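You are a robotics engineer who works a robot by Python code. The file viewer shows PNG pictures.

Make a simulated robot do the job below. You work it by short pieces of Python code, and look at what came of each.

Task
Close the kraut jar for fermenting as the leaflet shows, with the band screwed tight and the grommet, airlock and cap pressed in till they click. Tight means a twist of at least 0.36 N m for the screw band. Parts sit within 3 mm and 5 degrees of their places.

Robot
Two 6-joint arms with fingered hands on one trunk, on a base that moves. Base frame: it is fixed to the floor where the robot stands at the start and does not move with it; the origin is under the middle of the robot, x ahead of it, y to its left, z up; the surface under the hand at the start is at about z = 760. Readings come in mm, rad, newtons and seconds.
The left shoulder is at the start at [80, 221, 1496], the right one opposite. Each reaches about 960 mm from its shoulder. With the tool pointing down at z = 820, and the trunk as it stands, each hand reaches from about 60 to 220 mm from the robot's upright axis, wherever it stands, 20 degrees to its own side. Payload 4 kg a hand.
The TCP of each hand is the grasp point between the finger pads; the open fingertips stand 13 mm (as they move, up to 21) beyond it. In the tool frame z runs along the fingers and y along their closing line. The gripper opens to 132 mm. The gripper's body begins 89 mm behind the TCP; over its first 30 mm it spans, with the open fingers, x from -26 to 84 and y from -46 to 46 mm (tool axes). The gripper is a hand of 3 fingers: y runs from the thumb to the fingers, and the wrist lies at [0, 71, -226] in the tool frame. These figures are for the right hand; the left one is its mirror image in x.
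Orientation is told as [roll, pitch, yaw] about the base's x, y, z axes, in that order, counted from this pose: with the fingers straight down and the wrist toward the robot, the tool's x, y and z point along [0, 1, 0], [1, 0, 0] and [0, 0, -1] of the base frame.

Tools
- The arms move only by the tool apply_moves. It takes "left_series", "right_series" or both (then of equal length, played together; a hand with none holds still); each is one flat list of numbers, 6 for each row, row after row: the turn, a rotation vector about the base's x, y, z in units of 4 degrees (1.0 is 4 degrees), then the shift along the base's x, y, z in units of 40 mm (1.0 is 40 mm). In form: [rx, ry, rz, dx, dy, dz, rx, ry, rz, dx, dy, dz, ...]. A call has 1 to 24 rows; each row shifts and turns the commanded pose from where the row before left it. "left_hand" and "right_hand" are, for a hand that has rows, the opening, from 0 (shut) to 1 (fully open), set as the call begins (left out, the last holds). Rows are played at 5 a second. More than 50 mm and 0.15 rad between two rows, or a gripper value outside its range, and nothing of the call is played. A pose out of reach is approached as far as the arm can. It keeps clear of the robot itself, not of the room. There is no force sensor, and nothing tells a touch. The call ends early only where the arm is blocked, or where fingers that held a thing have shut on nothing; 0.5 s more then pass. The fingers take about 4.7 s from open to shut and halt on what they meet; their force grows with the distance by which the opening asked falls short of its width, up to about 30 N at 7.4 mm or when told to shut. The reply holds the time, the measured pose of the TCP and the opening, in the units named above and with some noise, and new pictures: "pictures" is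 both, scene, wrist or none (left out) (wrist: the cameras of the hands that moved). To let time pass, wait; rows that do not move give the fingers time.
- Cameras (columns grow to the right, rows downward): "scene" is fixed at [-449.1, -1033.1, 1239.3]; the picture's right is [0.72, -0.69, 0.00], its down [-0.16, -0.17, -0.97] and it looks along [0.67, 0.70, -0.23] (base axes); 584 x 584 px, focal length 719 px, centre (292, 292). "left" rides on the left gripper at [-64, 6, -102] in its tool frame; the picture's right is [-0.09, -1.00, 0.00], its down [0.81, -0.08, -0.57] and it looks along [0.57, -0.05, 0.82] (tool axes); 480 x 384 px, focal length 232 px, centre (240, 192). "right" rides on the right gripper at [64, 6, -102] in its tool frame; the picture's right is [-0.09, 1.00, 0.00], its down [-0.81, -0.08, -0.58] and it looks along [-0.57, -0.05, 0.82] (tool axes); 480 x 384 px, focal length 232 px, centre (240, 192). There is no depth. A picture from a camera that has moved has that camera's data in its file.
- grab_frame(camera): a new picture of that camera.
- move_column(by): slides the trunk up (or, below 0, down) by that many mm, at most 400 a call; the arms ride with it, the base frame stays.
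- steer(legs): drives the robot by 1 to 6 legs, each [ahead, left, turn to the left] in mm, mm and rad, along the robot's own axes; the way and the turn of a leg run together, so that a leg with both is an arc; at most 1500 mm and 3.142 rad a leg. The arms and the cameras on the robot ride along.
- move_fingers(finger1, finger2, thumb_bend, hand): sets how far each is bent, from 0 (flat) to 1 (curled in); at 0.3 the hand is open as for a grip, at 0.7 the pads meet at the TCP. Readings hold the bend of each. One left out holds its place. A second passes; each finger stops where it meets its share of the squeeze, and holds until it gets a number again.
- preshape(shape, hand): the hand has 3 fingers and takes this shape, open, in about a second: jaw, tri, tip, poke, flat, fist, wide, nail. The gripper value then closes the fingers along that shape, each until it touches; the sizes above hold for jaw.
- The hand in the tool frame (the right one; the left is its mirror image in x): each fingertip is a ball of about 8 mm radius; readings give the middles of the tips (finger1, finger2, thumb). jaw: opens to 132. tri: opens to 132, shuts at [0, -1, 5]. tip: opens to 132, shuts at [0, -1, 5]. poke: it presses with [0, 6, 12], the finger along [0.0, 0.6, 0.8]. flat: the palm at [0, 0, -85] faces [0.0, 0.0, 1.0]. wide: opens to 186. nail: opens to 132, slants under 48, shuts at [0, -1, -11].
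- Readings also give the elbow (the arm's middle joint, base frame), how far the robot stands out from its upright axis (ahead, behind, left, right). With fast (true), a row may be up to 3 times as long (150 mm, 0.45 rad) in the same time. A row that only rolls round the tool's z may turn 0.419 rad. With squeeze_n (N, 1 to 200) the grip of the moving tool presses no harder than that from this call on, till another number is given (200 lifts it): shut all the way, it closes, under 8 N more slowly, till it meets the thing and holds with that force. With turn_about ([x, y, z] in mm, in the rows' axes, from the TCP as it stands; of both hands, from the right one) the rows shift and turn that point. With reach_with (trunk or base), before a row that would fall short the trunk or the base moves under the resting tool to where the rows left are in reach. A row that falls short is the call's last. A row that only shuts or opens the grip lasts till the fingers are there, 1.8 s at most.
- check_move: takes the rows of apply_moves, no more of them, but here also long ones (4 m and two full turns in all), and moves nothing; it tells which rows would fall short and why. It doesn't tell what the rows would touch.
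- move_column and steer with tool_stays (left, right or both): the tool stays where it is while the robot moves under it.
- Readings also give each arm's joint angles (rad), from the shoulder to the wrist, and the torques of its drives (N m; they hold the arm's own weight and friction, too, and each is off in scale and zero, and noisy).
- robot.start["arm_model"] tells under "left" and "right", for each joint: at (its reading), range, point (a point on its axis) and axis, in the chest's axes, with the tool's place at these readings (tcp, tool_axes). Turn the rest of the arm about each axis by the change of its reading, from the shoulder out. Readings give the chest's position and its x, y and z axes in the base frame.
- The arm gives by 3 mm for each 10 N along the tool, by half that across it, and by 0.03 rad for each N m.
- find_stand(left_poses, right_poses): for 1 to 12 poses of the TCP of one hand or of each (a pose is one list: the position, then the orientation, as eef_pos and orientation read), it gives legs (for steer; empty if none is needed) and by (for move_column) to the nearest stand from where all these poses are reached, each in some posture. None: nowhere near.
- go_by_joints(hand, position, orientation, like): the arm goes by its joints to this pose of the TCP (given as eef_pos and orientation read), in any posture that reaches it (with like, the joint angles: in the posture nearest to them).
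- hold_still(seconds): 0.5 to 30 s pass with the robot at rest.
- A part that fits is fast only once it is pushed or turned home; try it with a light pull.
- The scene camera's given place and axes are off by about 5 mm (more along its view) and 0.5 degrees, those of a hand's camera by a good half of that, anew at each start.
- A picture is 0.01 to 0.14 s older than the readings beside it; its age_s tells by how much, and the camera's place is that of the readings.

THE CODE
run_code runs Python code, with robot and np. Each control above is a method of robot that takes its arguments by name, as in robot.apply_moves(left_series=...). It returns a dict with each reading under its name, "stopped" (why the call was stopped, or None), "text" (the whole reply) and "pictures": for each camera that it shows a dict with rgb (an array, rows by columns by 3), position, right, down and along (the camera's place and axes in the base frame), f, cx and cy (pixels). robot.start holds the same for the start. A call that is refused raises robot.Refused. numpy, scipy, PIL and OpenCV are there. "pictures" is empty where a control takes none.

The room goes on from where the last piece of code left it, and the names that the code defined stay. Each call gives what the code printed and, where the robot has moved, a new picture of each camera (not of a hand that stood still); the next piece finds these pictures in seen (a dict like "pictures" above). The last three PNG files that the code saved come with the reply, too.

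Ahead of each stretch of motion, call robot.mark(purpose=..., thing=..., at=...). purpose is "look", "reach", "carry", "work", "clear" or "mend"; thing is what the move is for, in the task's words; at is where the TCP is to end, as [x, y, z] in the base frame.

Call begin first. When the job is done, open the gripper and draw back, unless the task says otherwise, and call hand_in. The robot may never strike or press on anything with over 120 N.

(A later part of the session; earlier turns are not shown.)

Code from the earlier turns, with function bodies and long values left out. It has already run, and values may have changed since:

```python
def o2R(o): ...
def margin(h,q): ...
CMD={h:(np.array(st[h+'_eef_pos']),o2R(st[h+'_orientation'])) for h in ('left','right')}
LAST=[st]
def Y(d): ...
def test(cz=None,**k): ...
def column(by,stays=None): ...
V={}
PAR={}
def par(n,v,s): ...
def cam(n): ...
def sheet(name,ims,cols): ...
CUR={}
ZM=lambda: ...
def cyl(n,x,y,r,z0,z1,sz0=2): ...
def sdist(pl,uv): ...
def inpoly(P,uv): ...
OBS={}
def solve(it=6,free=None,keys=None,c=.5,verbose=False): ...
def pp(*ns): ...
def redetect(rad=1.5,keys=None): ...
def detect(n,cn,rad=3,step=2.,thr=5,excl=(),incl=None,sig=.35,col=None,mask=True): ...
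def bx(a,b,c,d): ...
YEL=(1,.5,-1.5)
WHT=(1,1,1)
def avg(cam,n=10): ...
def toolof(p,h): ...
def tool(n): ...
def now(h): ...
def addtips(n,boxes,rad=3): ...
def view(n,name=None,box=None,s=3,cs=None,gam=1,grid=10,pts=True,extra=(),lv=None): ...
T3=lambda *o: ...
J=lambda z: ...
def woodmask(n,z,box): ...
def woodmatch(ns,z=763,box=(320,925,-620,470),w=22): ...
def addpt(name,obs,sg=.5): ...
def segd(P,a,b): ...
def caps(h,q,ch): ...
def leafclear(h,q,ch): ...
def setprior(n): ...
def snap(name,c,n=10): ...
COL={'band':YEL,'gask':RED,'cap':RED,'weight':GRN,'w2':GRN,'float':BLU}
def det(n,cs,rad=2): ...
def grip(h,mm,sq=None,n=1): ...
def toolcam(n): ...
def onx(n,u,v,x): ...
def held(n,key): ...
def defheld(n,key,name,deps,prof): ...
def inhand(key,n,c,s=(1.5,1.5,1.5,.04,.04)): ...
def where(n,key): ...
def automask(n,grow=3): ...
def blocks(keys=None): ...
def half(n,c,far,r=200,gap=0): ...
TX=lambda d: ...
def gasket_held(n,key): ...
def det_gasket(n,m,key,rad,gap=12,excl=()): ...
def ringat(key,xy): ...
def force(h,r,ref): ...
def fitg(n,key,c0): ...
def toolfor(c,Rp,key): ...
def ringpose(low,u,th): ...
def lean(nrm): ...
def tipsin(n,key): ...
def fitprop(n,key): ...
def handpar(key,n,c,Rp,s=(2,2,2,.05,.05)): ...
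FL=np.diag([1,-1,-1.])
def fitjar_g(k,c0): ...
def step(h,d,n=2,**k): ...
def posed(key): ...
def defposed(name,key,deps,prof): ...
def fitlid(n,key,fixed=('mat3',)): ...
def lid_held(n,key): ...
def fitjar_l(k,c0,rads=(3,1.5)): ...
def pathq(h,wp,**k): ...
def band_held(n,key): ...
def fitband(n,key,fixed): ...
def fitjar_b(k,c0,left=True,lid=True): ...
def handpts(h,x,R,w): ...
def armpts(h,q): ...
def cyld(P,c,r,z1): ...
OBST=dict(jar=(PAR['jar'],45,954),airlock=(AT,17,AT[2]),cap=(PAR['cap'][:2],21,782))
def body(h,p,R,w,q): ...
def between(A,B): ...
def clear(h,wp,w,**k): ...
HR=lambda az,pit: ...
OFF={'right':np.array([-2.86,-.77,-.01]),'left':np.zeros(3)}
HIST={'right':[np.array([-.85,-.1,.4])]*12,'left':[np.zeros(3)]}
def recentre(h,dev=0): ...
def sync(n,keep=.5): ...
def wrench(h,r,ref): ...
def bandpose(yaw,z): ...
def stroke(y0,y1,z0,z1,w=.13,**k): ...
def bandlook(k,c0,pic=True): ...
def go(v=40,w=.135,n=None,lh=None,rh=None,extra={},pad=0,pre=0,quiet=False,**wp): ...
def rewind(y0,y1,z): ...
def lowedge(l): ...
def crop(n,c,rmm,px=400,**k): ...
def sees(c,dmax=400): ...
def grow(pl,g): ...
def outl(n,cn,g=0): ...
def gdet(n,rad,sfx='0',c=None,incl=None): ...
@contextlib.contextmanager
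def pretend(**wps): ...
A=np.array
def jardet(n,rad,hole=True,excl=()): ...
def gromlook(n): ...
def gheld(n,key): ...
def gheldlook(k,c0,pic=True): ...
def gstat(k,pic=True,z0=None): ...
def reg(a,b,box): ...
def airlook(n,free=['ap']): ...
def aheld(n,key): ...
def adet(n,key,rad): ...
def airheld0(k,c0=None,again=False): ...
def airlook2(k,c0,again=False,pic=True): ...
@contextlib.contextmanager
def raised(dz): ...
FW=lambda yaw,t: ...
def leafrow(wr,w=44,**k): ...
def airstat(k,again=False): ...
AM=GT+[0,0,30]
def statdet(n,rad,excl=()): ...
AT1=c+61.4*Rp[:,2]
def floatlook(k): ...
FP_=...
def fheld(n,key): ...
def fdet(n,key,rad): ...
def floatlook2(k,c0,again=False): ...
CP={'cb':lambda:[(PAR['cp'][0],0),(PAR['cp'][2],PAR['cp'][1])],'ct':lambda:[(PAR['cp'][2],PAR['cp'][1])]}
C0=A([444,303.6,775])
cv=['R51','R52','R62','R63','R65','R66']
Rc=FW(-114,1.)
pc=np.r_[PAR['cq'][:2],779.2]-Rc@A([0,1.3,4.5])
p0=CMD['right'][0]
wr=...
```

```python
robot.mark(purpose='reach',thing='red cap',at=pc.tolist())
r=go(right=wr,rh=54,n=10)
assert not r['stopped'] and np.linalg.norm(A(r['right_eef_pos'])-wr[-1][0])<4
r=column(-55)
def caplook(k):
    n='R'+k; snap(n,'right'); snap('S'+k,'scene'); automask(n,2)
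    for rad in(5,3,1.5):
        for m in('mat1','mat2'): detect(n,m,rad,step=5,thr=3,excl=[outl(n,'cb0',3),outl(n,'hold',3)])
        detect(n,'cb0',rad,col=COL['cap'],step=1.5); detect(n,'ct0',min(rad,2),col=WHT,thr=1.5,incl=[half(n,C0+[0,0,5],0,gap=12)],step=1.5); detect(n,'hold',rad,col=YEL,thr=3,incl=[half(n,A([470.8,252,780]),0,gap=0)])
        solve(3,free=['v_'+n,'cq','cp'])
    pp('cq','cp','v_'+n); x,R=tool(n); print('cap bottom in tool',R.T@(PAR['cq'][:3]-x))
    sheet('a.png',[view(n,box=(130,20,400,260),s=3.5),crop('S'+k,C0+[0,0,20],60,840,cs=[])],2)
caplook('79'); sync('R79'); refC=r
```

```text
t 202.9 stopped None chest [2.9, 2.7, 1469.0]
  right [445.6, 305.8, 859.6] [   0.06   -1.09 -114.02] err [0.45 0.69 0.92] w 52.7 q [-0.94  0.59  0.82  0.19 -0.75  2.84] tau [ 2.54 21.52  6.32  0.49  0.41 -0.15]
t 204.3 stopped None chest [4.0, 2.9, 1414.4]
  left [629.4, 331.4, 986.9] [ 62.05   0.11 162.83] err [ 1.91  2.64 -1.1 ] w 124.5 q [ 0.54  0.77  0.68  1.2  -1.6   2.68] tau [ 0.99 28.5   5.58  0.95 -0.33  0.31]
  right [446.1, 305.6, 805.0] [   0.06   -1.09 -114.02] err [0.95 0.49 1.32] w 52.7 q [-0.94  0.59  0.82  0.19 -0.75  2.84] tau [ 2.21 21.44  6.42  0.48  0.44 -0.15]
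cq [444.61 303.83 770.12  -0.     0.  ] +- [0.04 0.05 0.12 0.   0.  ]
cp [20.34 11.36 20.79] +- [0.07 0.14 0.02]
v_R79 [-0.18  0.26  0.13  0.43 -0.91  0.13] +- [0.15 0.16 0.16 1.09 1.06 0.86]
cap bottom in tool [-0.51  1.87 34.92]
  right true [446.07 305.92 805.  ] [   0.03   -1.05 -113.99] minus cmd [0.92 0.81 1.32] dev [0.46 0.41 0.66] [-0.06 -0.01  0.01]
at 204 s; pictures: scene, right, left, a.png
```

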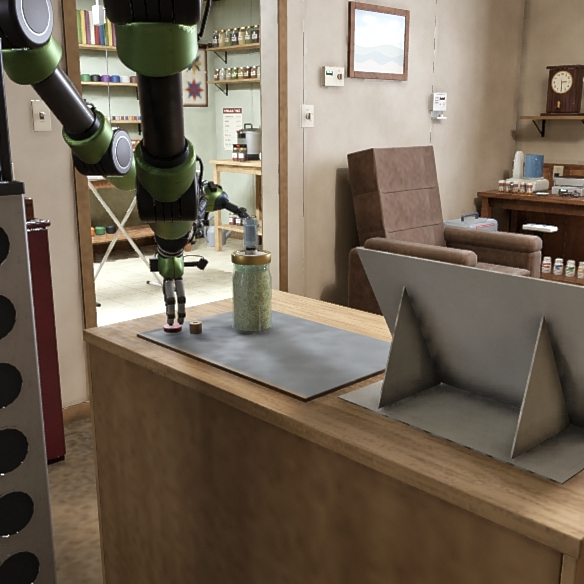

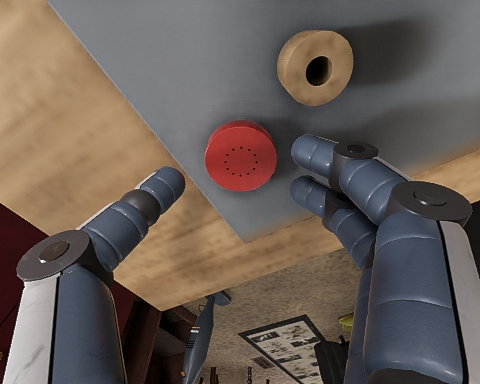

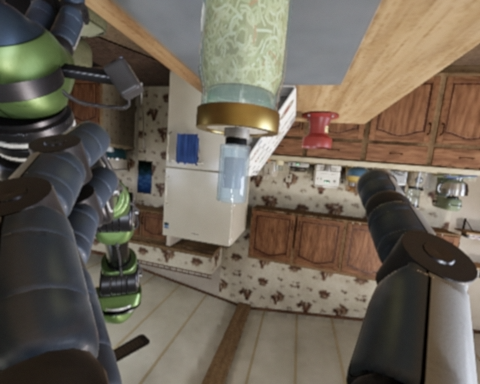

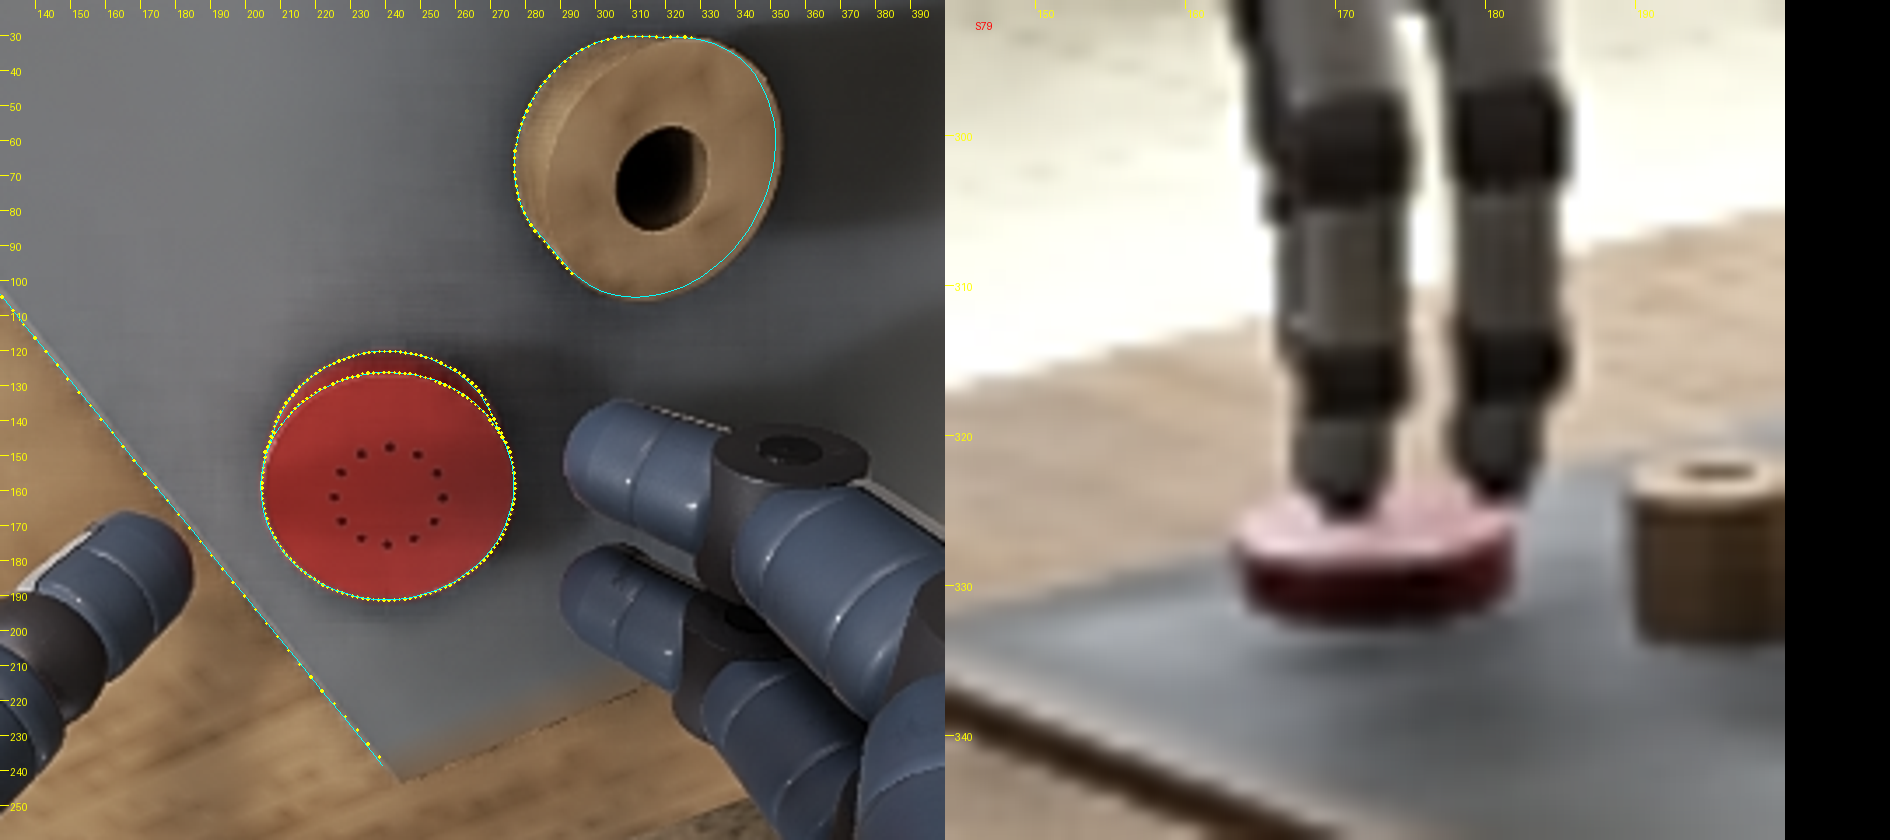

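```python
pc=np.r_[PAR['cq'][:2],778.6]-Rc@A([0,1.3,4.5])
r=go(right=[(pc,Rc)],n=3,rh=50)
caplook('80'); print(tool('R80')[0],pc,r['right_fingertips']); force('right',r,refC)
```

```text
t 205.3 stopped None chest [4.2, 3.0, 1414.4]
  right [445.4, 305.0, 784.1] [   0.     -1.03 -113.96] err [ 0.23 -0.09  1.02] w 49.4 q [-0.94  0.62  0.7   0.21 -0.67  2.81] tau [ 2.18 19.49  5.74  0.46  0.29 -0.13]
cq [444.61 303.82 770.15  -0.     0.  ] +- [0.04 0.05 0.12 0.   0.  ]
cp [20.37 11.35 20.79] +- [0.06 0.13 0.02]
v_R80 [-0.5  -0.75  0.19  0.86  0.07  0.22] +- [0.12 0.14 0.13 1.08 1.03 0.83]
cap bottom in tool [-0.34  2.17 14.36]
[445.9  305.9  784.47] [445.17 305.09 783.08] [[11.8, 32.4, 5.2], [-12.3, 32.4, 4.3], [-0.1, -34.8, 4.2]]
  force on hand about [0.12 0.07 1.92] dtau [-0.03 -1.95 -0.68 -0.02 -0.15  0.02]
at 205 s; pictures: scene, right, a.png
```

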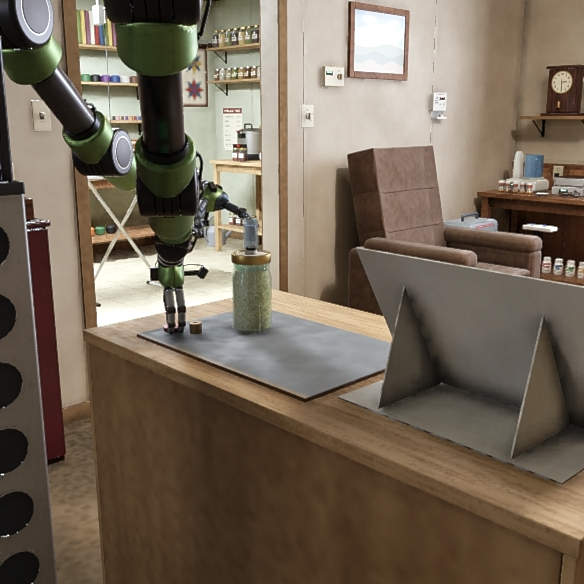

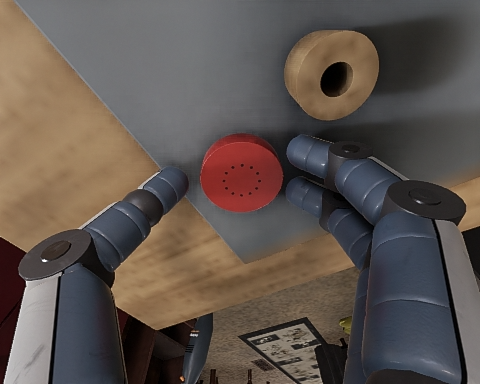

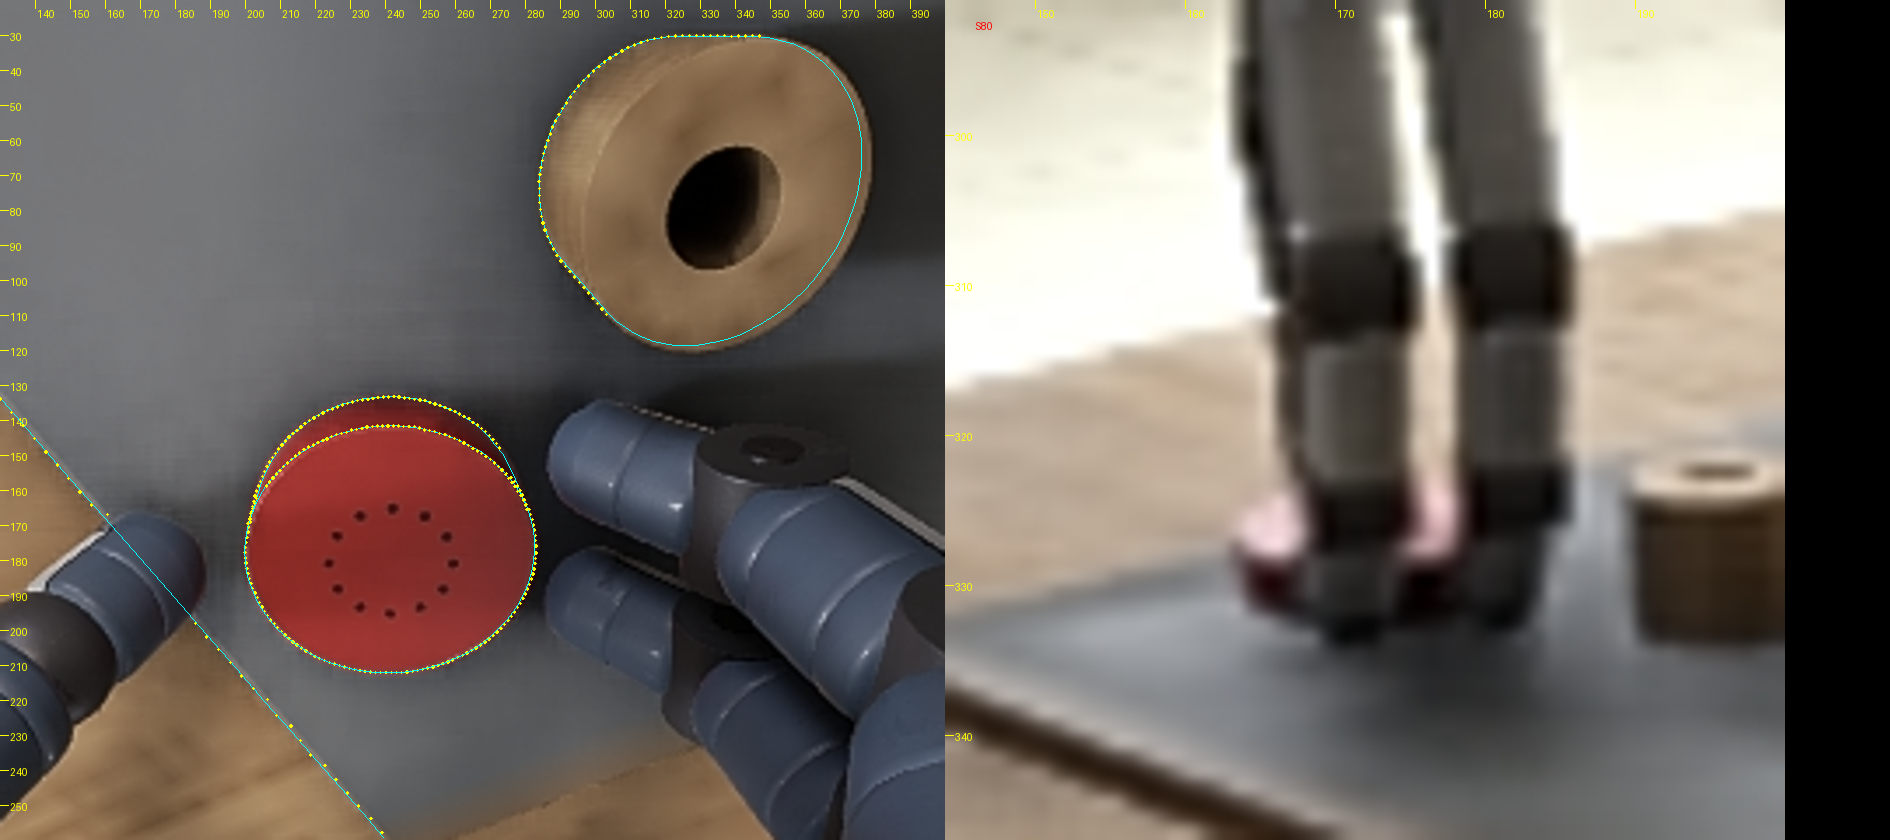

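```python
r=grip('right',0,3.5)
def cheld(n,key):
    for k,f in CP.items(): defheld(n,key,k,['cp'],f)
def cdet(n,key,rad):
    c,Rp=held(n,key); detect(n,'cb'+n,rad,col=COL['cap'],step=1.5); detect(n,'ct'+n,min(rad,2),col=WHT,thr=1.5,incl=[half(n,c+11*Rp[:,2],0,gap=14)],step=1.5)
def capheld0(k,c0=None):
    n='R'+k; key='hc'+k; snap(n,'right'); snap('S'+k,'scene'); automask(n,2)
    if c0 is None: inhand(key,n,PAR['cq'][:3])
    else: par(key,c0,[1.5,1.5,1.5,.04,.04])
    cheld(n,key)
    for rad in(5,3,2,1.5):
        for m in('mat1','mat2'): detect(n,m,rad,step=5,thr=3,excl=[outl(n,'cb'+n,3),outl(n,'hold',3)])
        detect(n,'hold',rad,col=YEL,thr=3,incl=[half(n,A([470.8,252,780]),0,gap=0)]); cdet(n,key,rad); solve(3,free=['v_'+n,key])
    where(n,key); tipsin(n,key)
    sheet('a.png',[view(n,box=(160,100,320,250),s=5.5),crop('S'+k,C0+[0,0,20],60,840,cs=[])],2)
capheld0('81')
```

```text
t 206.6 stopped None chest [4.1, 3.0, 1414.3]
  right [445.5, 305.2, 784.0] [   0.     -0.8  -114.02] err [0.33 0.11 0.92] w 35.7 q [-0.94  0.62  0.71  0.21 -0.66  2.81] tau [ 2.13 18.78  5.12  0.33 -0.05 -0.1 ]
  tips [[12.4, 24.7, 5.2], [-12.2, 25.1, 4.4], [0.2, -27.1, 3.2]] [0.6, 0.6, 0.59]
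hc81 [-0.28  2.03 13.47  0.01 -0.  ]
  part [446.13 305.48 770.97] tilt [-3.78 -2.79] in hand [ 0.43  0.35 13.44] [4.86 2.31] sd [0.27 0.14 0.4  0.01 0.01]
  tips (r,z) on part [26.6  10.08 26.86 11.15 28.16  7.13]
at 207 s; pictures: scene, right, a.png
```

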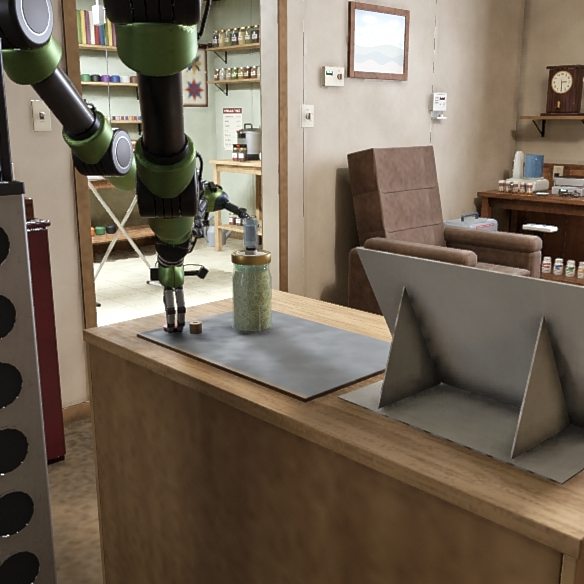

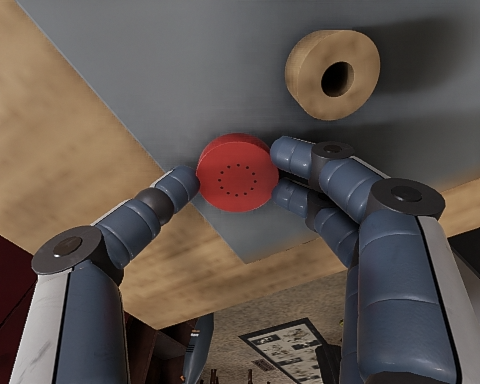

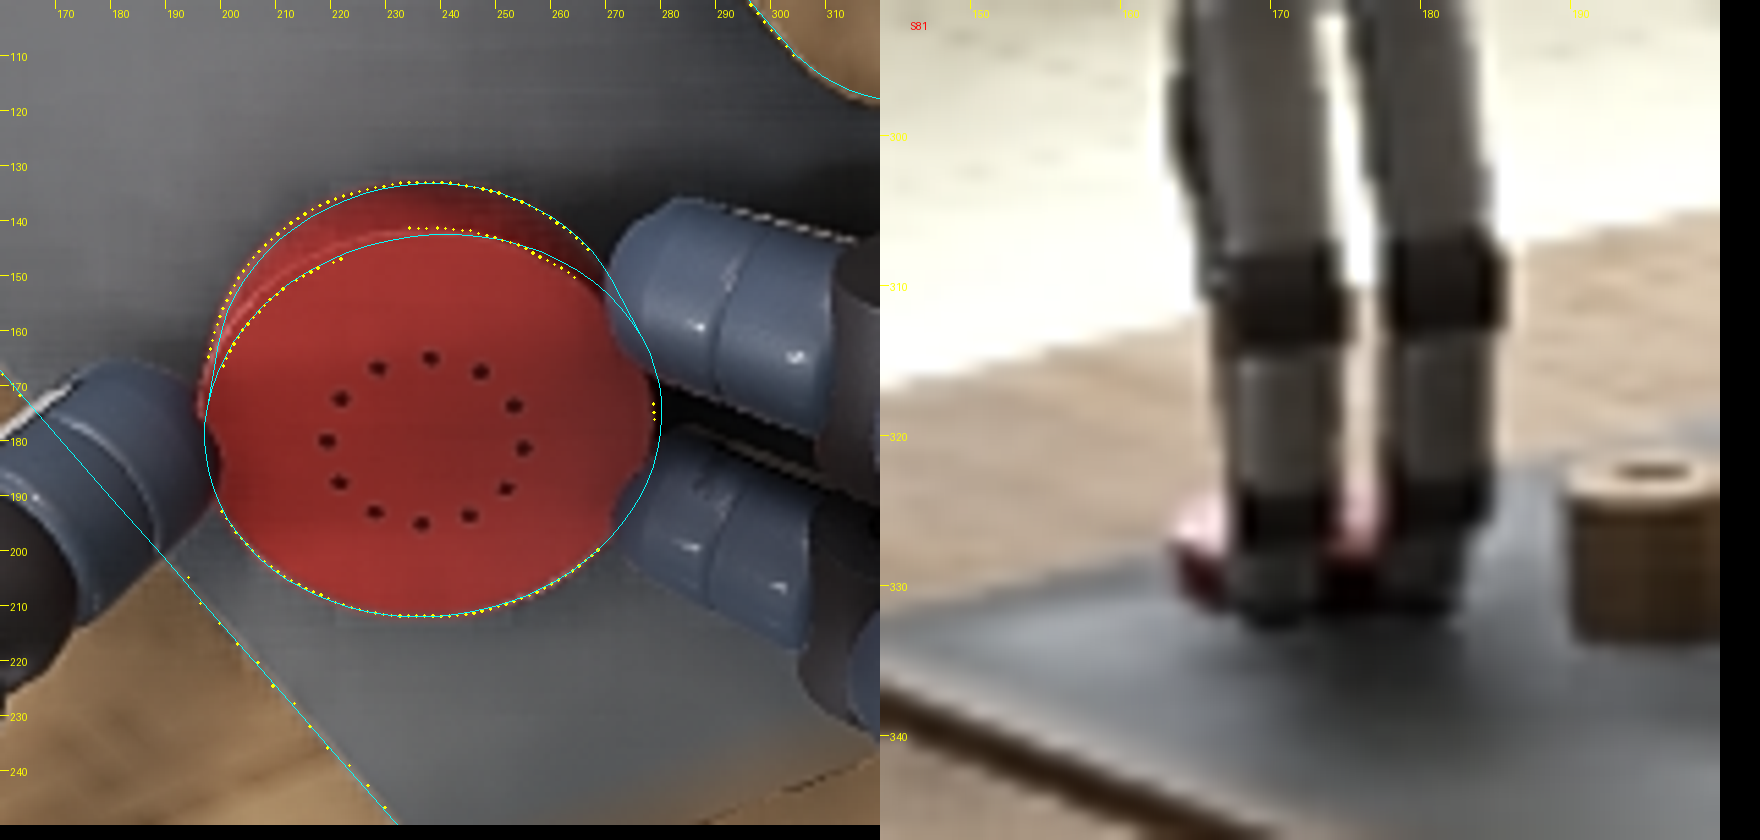

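```python
from scipy.ndimage import label, median_filter
par('cdr',[9.],[1]); CP['cd']=lambda:[(PAR['cdr'][0],PAR['cp'][1])]
defposed('cd0','cq',['cp','cdr'],CP['cd'])
def dots(n,cn,ctn):
    a=V[n]['rgb'].astype(float).sum(2); pl=CUR[ctn][1](cam(n)); c=pl.mean(0); pl=c+(pl-c)*.68
    d=median_filter(a,9)-a; yy,xx=np.mgrid[:a.shape[0],:a.shape[1]]; m=inpoly(pl,np.c_[xx.ravel()+.5,yy.ravel()+.5]).reshape(a.shape)
    d=d*m; lab,N=label(d>.25*d.max()); uv=[]
    for i in range(1,N+1):
        w=(d-.2*d.max())*(lab==i)
        if w.max()>.25*d.max(): uv.append([(w*(xx+.5)).sum()/w.sum(),(w*(yy+.5)).sum()/w.sum()])
    OBS[(n,cn)]=(A(uv),.15,dict()); return len(uv)
print([dots(n,'cd0','ct0') for n in('R79','R80','R62','R65')]); solve(4,free=['cdr','cq','cp','v_R79','v_R80']); pp('cdr','cq','cp')
def cheld(n,key):
    for k,f in CP.items(): defheld(n,key,k,['cp','cdr'],f)
def cdet(n,key,rad):
    OBS.pop((n,'ct'+n),None); detect(n,'cb'+n,rad,col=COL['cap'],step=1.5); dots(n,'cd'+n,'ct'+n)
n='R81'; inhand('hc81',n,PAR['cq'][:3]); cheld(n,'hc81')
for rad in(5,3,1.5): cdet(n,'hc81',rad); solve(3,free=['v_'+n,'hc81'])
where(n,'hc81'); t=tipsin(n,'hc81')
assert t[:,1].max()<11.3
robot.mark(purpose='carry',thing='red cap',at=(AT1+[0,0,7]).tolist())
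r=step('right',[0,0,14],n=3)
capheld0('82',PAR['hc81'])
```

```text
[12, 12, 12, 12]
cdr [8.94] +- [0.02]
cq [444.49 303.67 770.35  -0.     0.  ] +- [0.03 0.03 0.09 0.   0.  ]
cp [20.44 11.48 20.8 ] +- [0.04 0.08 0.02]
hc81 [-0.33  2.66 14.09  0.01 -0.  ]
  part [446.14 305.48 771.01] tilt [-0.34  0.76] in hand [ 0.44  0.34 13.39] [0.21 0.61] sd [0.17 0.1  0.22 0.01 0.01]
  tips (r,z) on part [27.15  8.46 27.73  8.77 27.48  9.34]
t 207.8 stopped None chest [4.3, 3.0, 1414.3]
  right [444.9, 304.4, 796.3] [   0.06   -1.15 -113.96] err [-0.27 -0.69 -0.78] w 36.2 q [-0.94  0.6   0.79  0.2  -0.72  2.83] tau [ 2.07 20.73  6.53  0.36  0.33 -0.04]
  part [445.81 304.64 784.2 ] tilt [-0.37  1.15] in hand [ 0.56  0.37 13.11] [0.22 0.79] sd [0.17 0.1  0.22 0.01 0.01]
  tips (r,z) on part [27.08  8.14 27.75  8.53 27.5   9.06]
at 208 s; pictures: scene, right, a.png
```

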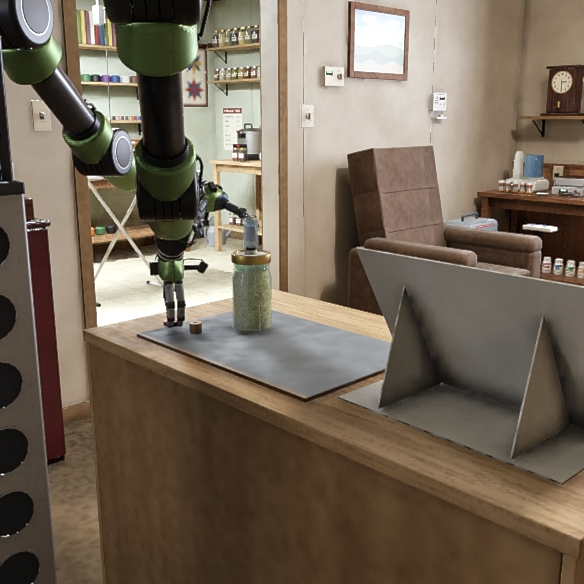

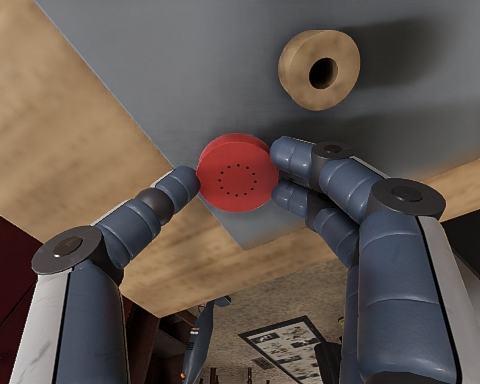

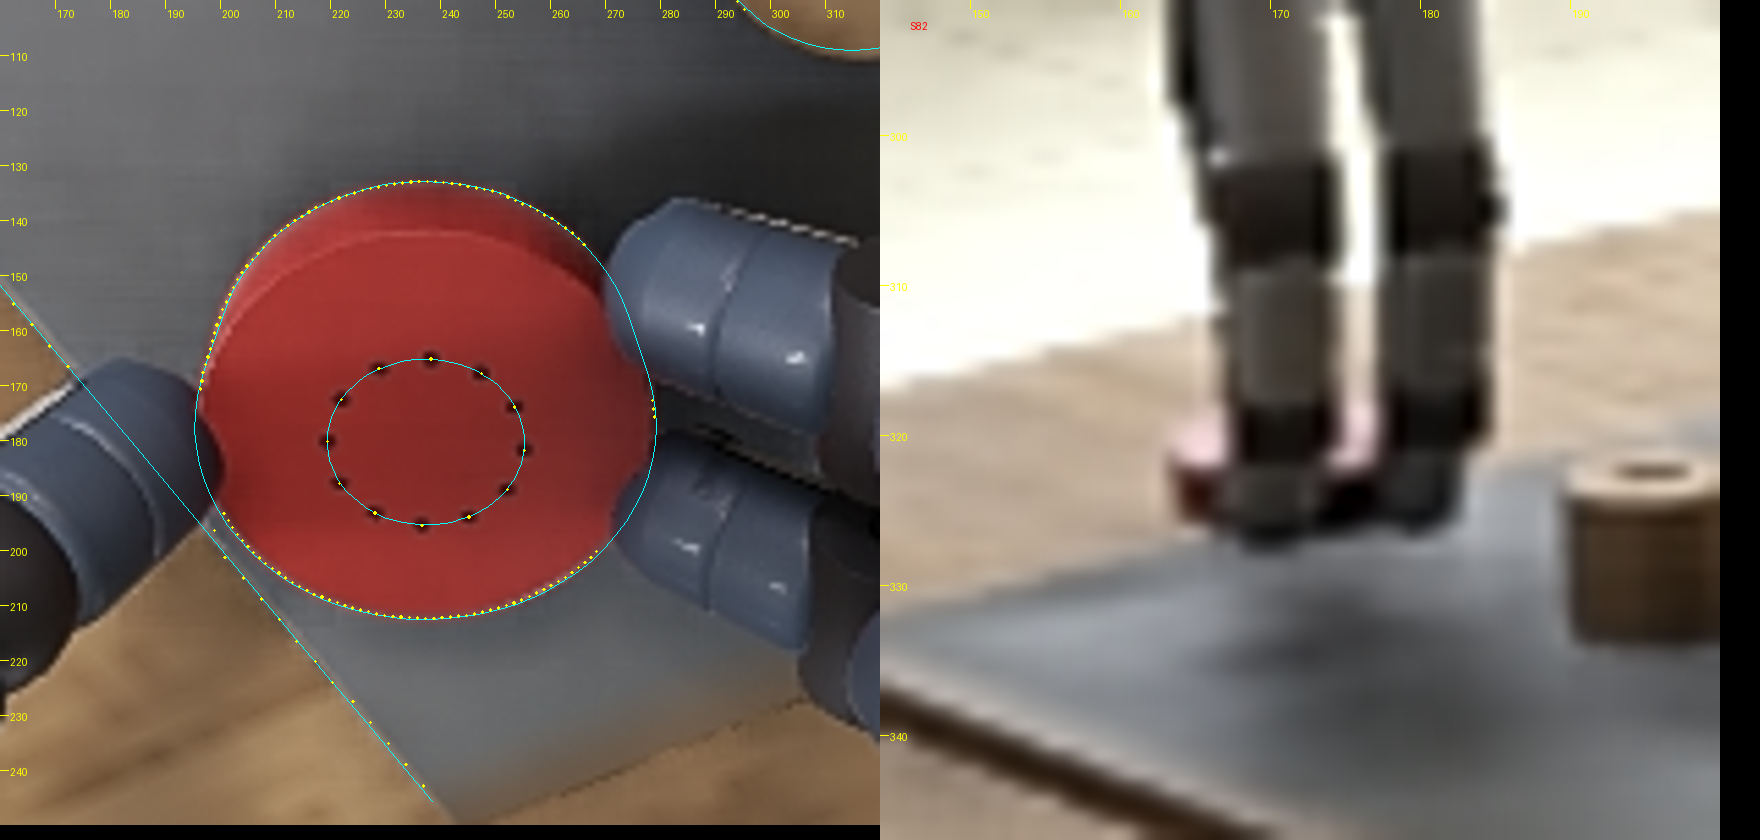

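```python
sync('R82')
PAR['hc82'][3:]=np.radians([.6,.4])
pj,Rjc=toolfor(AT1+[0,0,5.5],Y(-64)@FL,'hc82'); p0=CMD['right'][0]
wr=[(p0+[0,-2,35],Rc),(A([448,270,900.]),Y(-106)),(A([478,222,1000.]),Y(-86)),(pj+[-55,8,18],Y(-70)),(pj+[-6,1,14],Rjc),(pj,Rjc)]
test(right=wr,v=32); clear('right',wr,36,v=32)
```

```text
right true [445.55 305.44 797.3 ] [   0.01   -1.12 -113.94] minus cmd [0.38 0.35 0.22] dev [0.41 0.37 0.37] [-0.11  0.04  0.06]
right 12 rows; margins 0.16 0.16 0.24 0.32 0.43 0.53 0.46 0.34 0.24 0.21 0.22 0.25 end q [-0.58  0.85  1.06  0.7  -1.76  1.89] elbow [ 335.55  -51.7  1195.31]
every row is in reach
right fingertips at the last pose, as now bent (base frame): [[606.0, 174.0, 1036.0], [585.0, 164.0, 1036.0], [573.0, 216.0, 1036.0]]
   jar [40, 38, 43, 57, 72, 61, 60, 75, 96, 99, 95, 81]
   airlock [16, 37, 66, 97, 130, 161, 191, 223, 252, 259, 263, 252]
   cap [18, 45, 78, 109, 142, 175, 207, 242, 274, 285, 290, 280]
   boss [68, 66, 56, 44, 39, 47, 67, 49, 34, 23, 20, 8]
   mat [28, 56, 88, 120, 152, 184, 214, 246, 272, 274, 271, 257]
   other [47, 26, 16, 23, 41, 54, 63, 78, 102, 117, 117, 111]
   leaf [221, 217, 209, 202, 195, 187, 178, 171, 167, 168, 175, 175]
at 208 s; pictures: scene
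```

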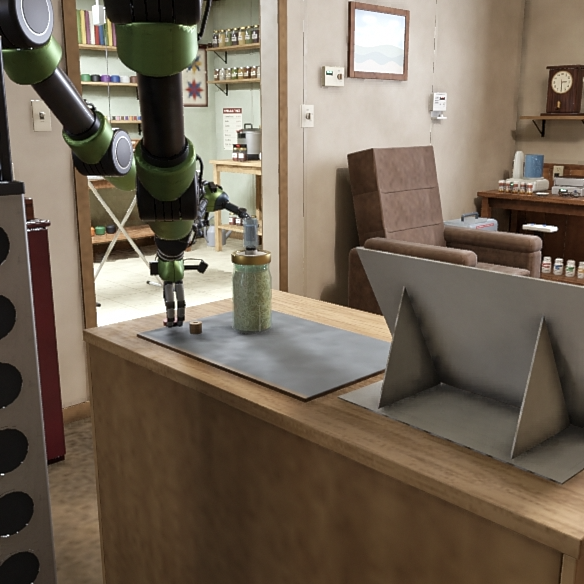

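```python
wr=[(p0+[-1,-5,25],FW(-113,1)),(A([440,255,872.]),Y(-106)),(A([470,214,990.]),Y(-86)),(pj+[-55,6,20],Y(-70)),(pj+[-6,1,15],Rjc),(pj,Rjc)]
test(cz=LAST[0]['chest position'][2],right=wr,v=32); clear('right',wr,36,v=32)
assert min(margin('right',q) for q in pathq('right',wr,v=32))>.1
r=go(right=wr,v=32); refK=r
def caplook2(k,c0,again=False,pic=True):
    n,l,key='R'+k,'L'+k,'hc'+k; airstat(k,again); par(key,c0,[1,1,1,.02,.02]); cheld(n,key)
    for rad in(4,3,2,1.5):
        statdet(n,min(3,rad),[outl(n,'cb'+n,3)]); statdet(l,min(3,rad),[outl(l,'cb'+n,2)]); cdet(n,key,rad); solve(3,free=['v_'+n,'v_'+l,key])
    c,Rp=where(n,key); print('  cap bottom from rim',c-AT1); tipsin(n,key); pp('v_'+n,'v_'+l)
    if pic: sheet('a.png',[crop(n,AT1,40,620,cs=['ab1','ai1','cb'+n,'cd'+n,'bd']),crop(l,AT1,36,620,cs=['ab1','cb'+n]),crop('S'+k,AT1,45,620,cs=['ab1','cb'+n]),crop(n,AT1,40,620,cs=[]),crop(l,AT1,36,620,cs=[]),crop('S'+k,AT1,45,620,cs=[])],3)
caplook2('83',PAR['hc82']); sync('R83')
```

```text
right 13 rows; margins 0.18 0.21 0.29 0.37 0.46 0.54 0.50 0.39 0.29 0.22 0.21 0.22 0.25 end q [-0.58  0.85  1.06  0.7  -1.76  1.89] elbow [ 335.55  -51.7  1195.31]
   jar [39, 34, 29, 40, 62, 67, 60, 65, 84, 100, 100, 95, 81]
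   airlock [15, 31, 53, 79, 109, 140, 172, 201, 234, 256, 262, 263, 252]
   cap [17, 39, 63, 90, 122, 156, 189, 220, 255, 279, 288, 291, 280]
   boss [67, 62, 50, 43, 34, 38, 52, 65, 46, 34, 24, 20, 8]
   mat [27, 50, 74, 100, 131, 163, 195, 224, 257, 276, 276, 271, 257]
   other [48, 35, 38, 44, 54, 61, 64, 70, 85, 107, 118, 117, 111]
   leaf [220, 214, 205, 201, 196, 189, 181, 174, 168, 166, 169, 176, 175]
t 210.9 stopped None chest [4.5, 2.2, 1415.0]
  right [583.8, 190.7, 1039.3] [ -0.34  -0.69 -64.23] err [-1.26 -1.16 -1.5 ] w 36.2 q [-0.58  0.82  1.1   0.69 -1.76  1.9 ] tau [ 2.52 23.4   6.11  0.65  0.21 -0.15]
  part [ 584.19  191.41 1027.01] tilt [-0.65 -0.18] in hand [ 0.54  0.32 13.21] [0.61 0.98] sd [0.17 0.1  0.22 0.01 0.01]
  cap bottom from rim [-1.51 -0.2   4.82]
  tips (r,z) on part [27.1   8.36 27.72  8.84 27.51  8.97]
v_R83 [-1.8  -0.34  0.24 -1.15 -0.48  0.58] +- [0.17 0.16 0.23 0.65 0.69 0.74]
v_L83 [ 0.99  0.73 -0.28 -0.58  0.28 -0.11] +- [0.3  0.45 0.28 1.03 1.15 1.03]
  right true [ 583.56  191.64 1040.22] [ -0.31  -0.73 -64.16] minus cmd [-1.5  -0.22 -0.58] dev [-0.97 -0.02 -0.3 ] [-0.08 -0.14 -0.16]
at 211 s; pictures: scene, right, a.png
```

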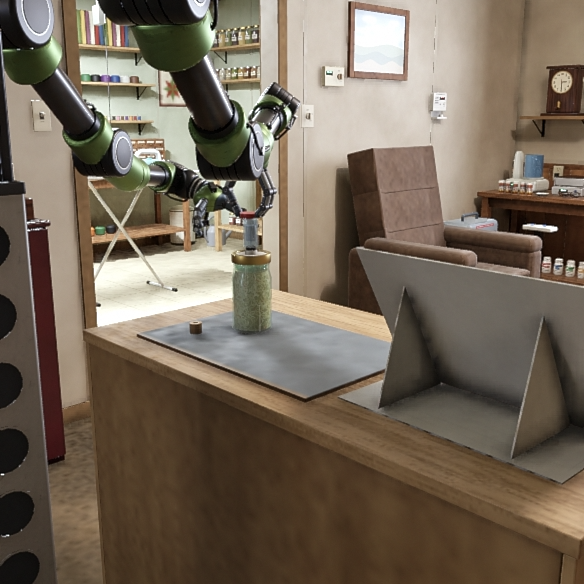

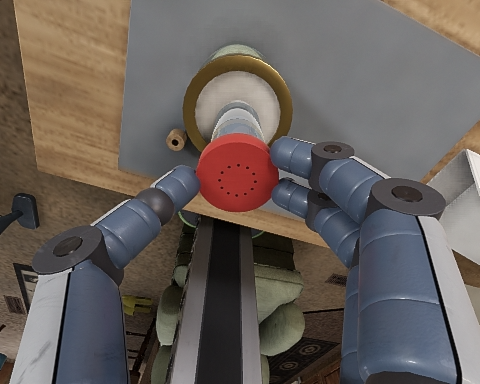

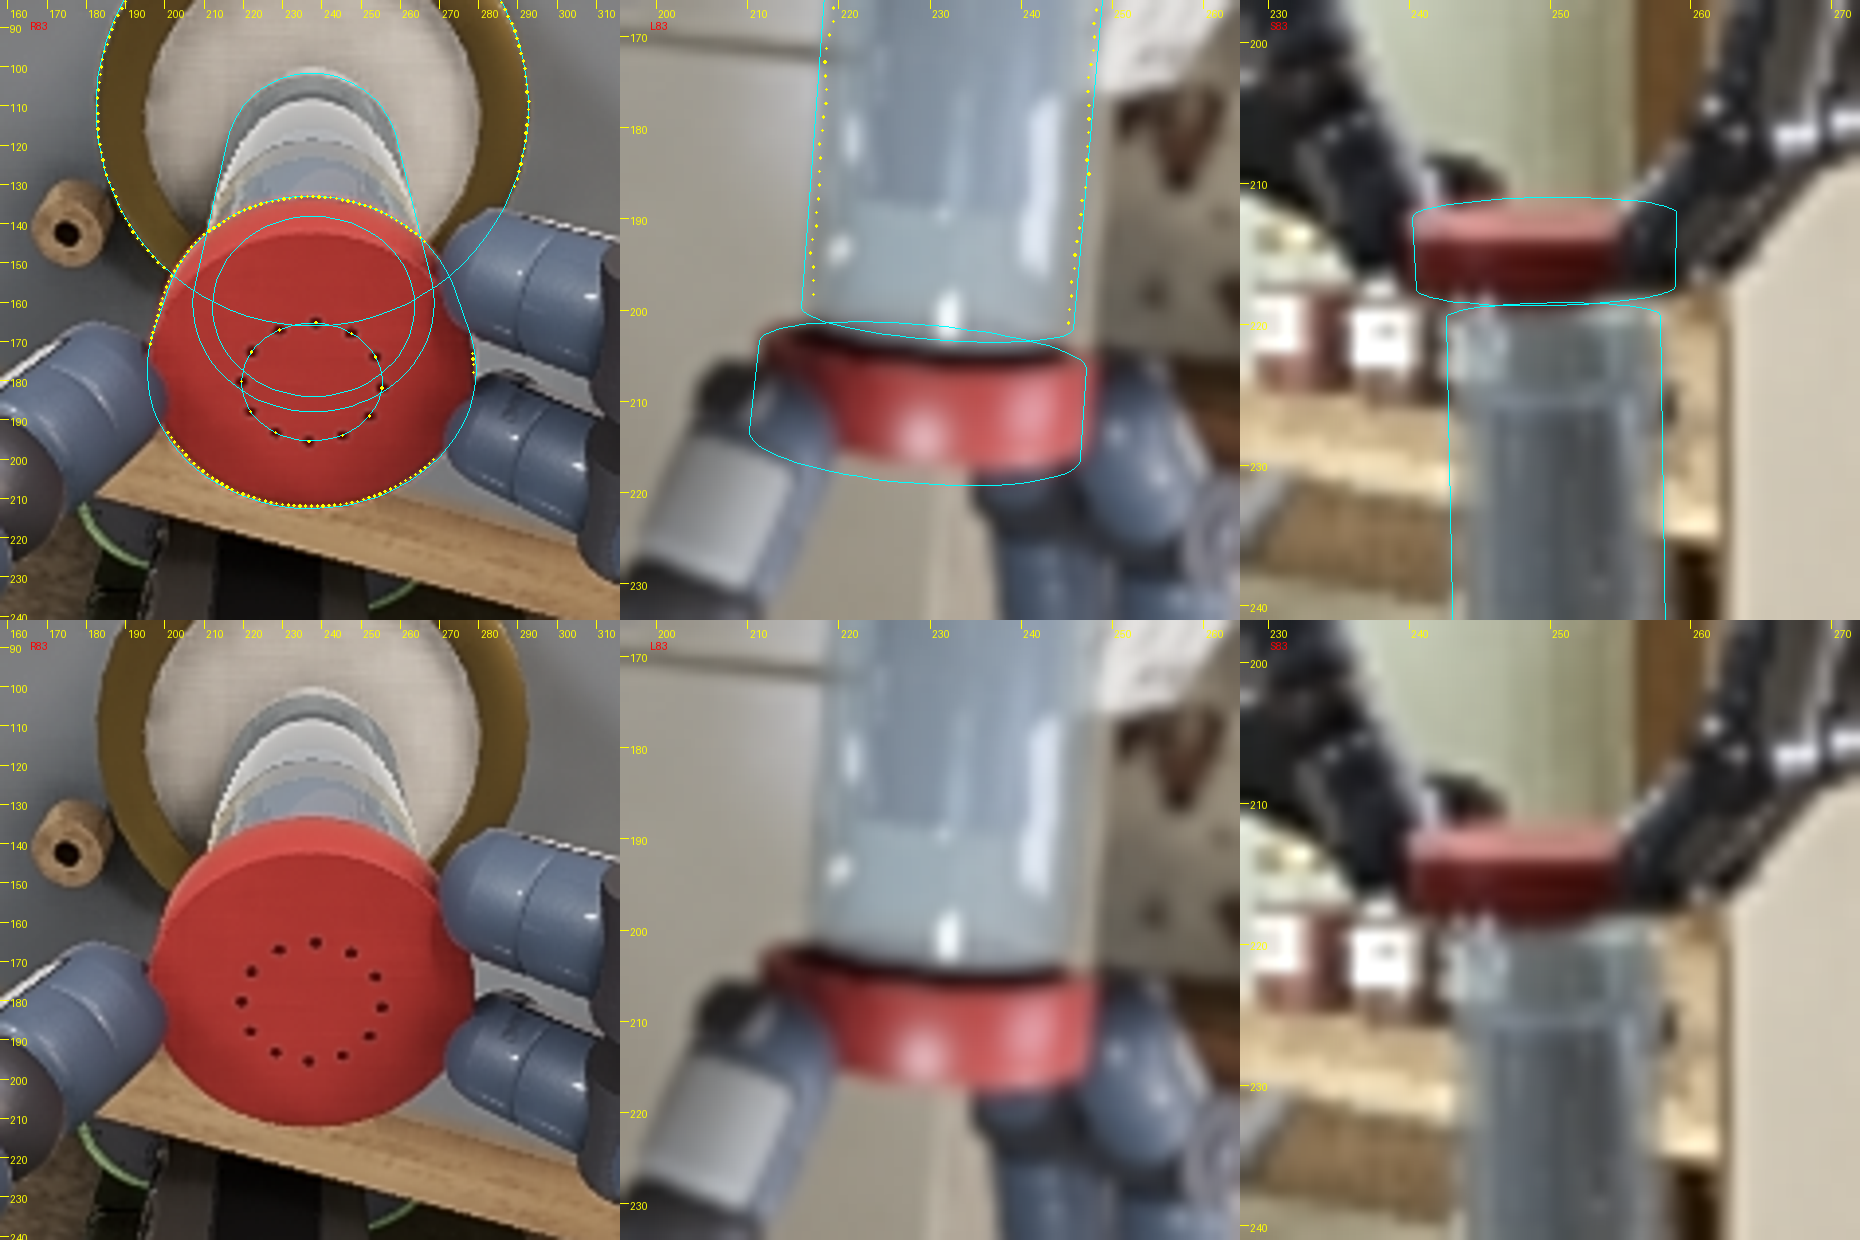

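```python
PAR['hc83'][3:]=np.radians([.6,.6])
p1,Rjc=toolfor(AT1+[-.1,0,3.2],Y(-64)@FL,'hc83'); p2=p1-[0,0,5]
r=go(right=[(p1,Rjc),(p2,Rjc)],n=5); force('right',r,refK)
caplook2('84',PAR['hc83'])
```

```text
t 212.1 stopped None chest [4.6, 2.2, 1415.0]
  right [588.4, 191.7, 1033.2] [ -0.34  -0.69 -64.23] err [ 3.36 -0.15 -0.4 ] w 36.2 q [-0.58  0.83  1.07  0.69 -1.75  1.88] tau [ 2.34 23.41  6.15  0.68  0.18 -0.17]
  force on hand about [ 0.11 -0.02 -0.11] dtau [-0.18  0.01  0.04  0.03 -0.03 -0.02]
  part [ 586.84  191.66 1020.72] tilt [-0.6  -0.15] in hand [ 0.47  0.31 13.28] [0.62 0.9 ] sd [0.17 0.1  0.22 0.01 0.01]
  cap bottom from rim [ 1.14  0.04 -1.47]
  tips (r,z) on part [27.13  8.46 27.7   8.9  27.51  9.04]
v_R84 [-0.53  0.11  0.35 -0.87 -1.24 -0.47] +- [0.17 0.16 0.23 0.64 0.71 0.78]
v_L84 [ 0.92  0.82 -0.27 -0.59  0.27 -0.23] +- [0.31 0.45 0.28 1.03 1.15 1.03]
at 212 s; pictures: scene, right, a.png
```

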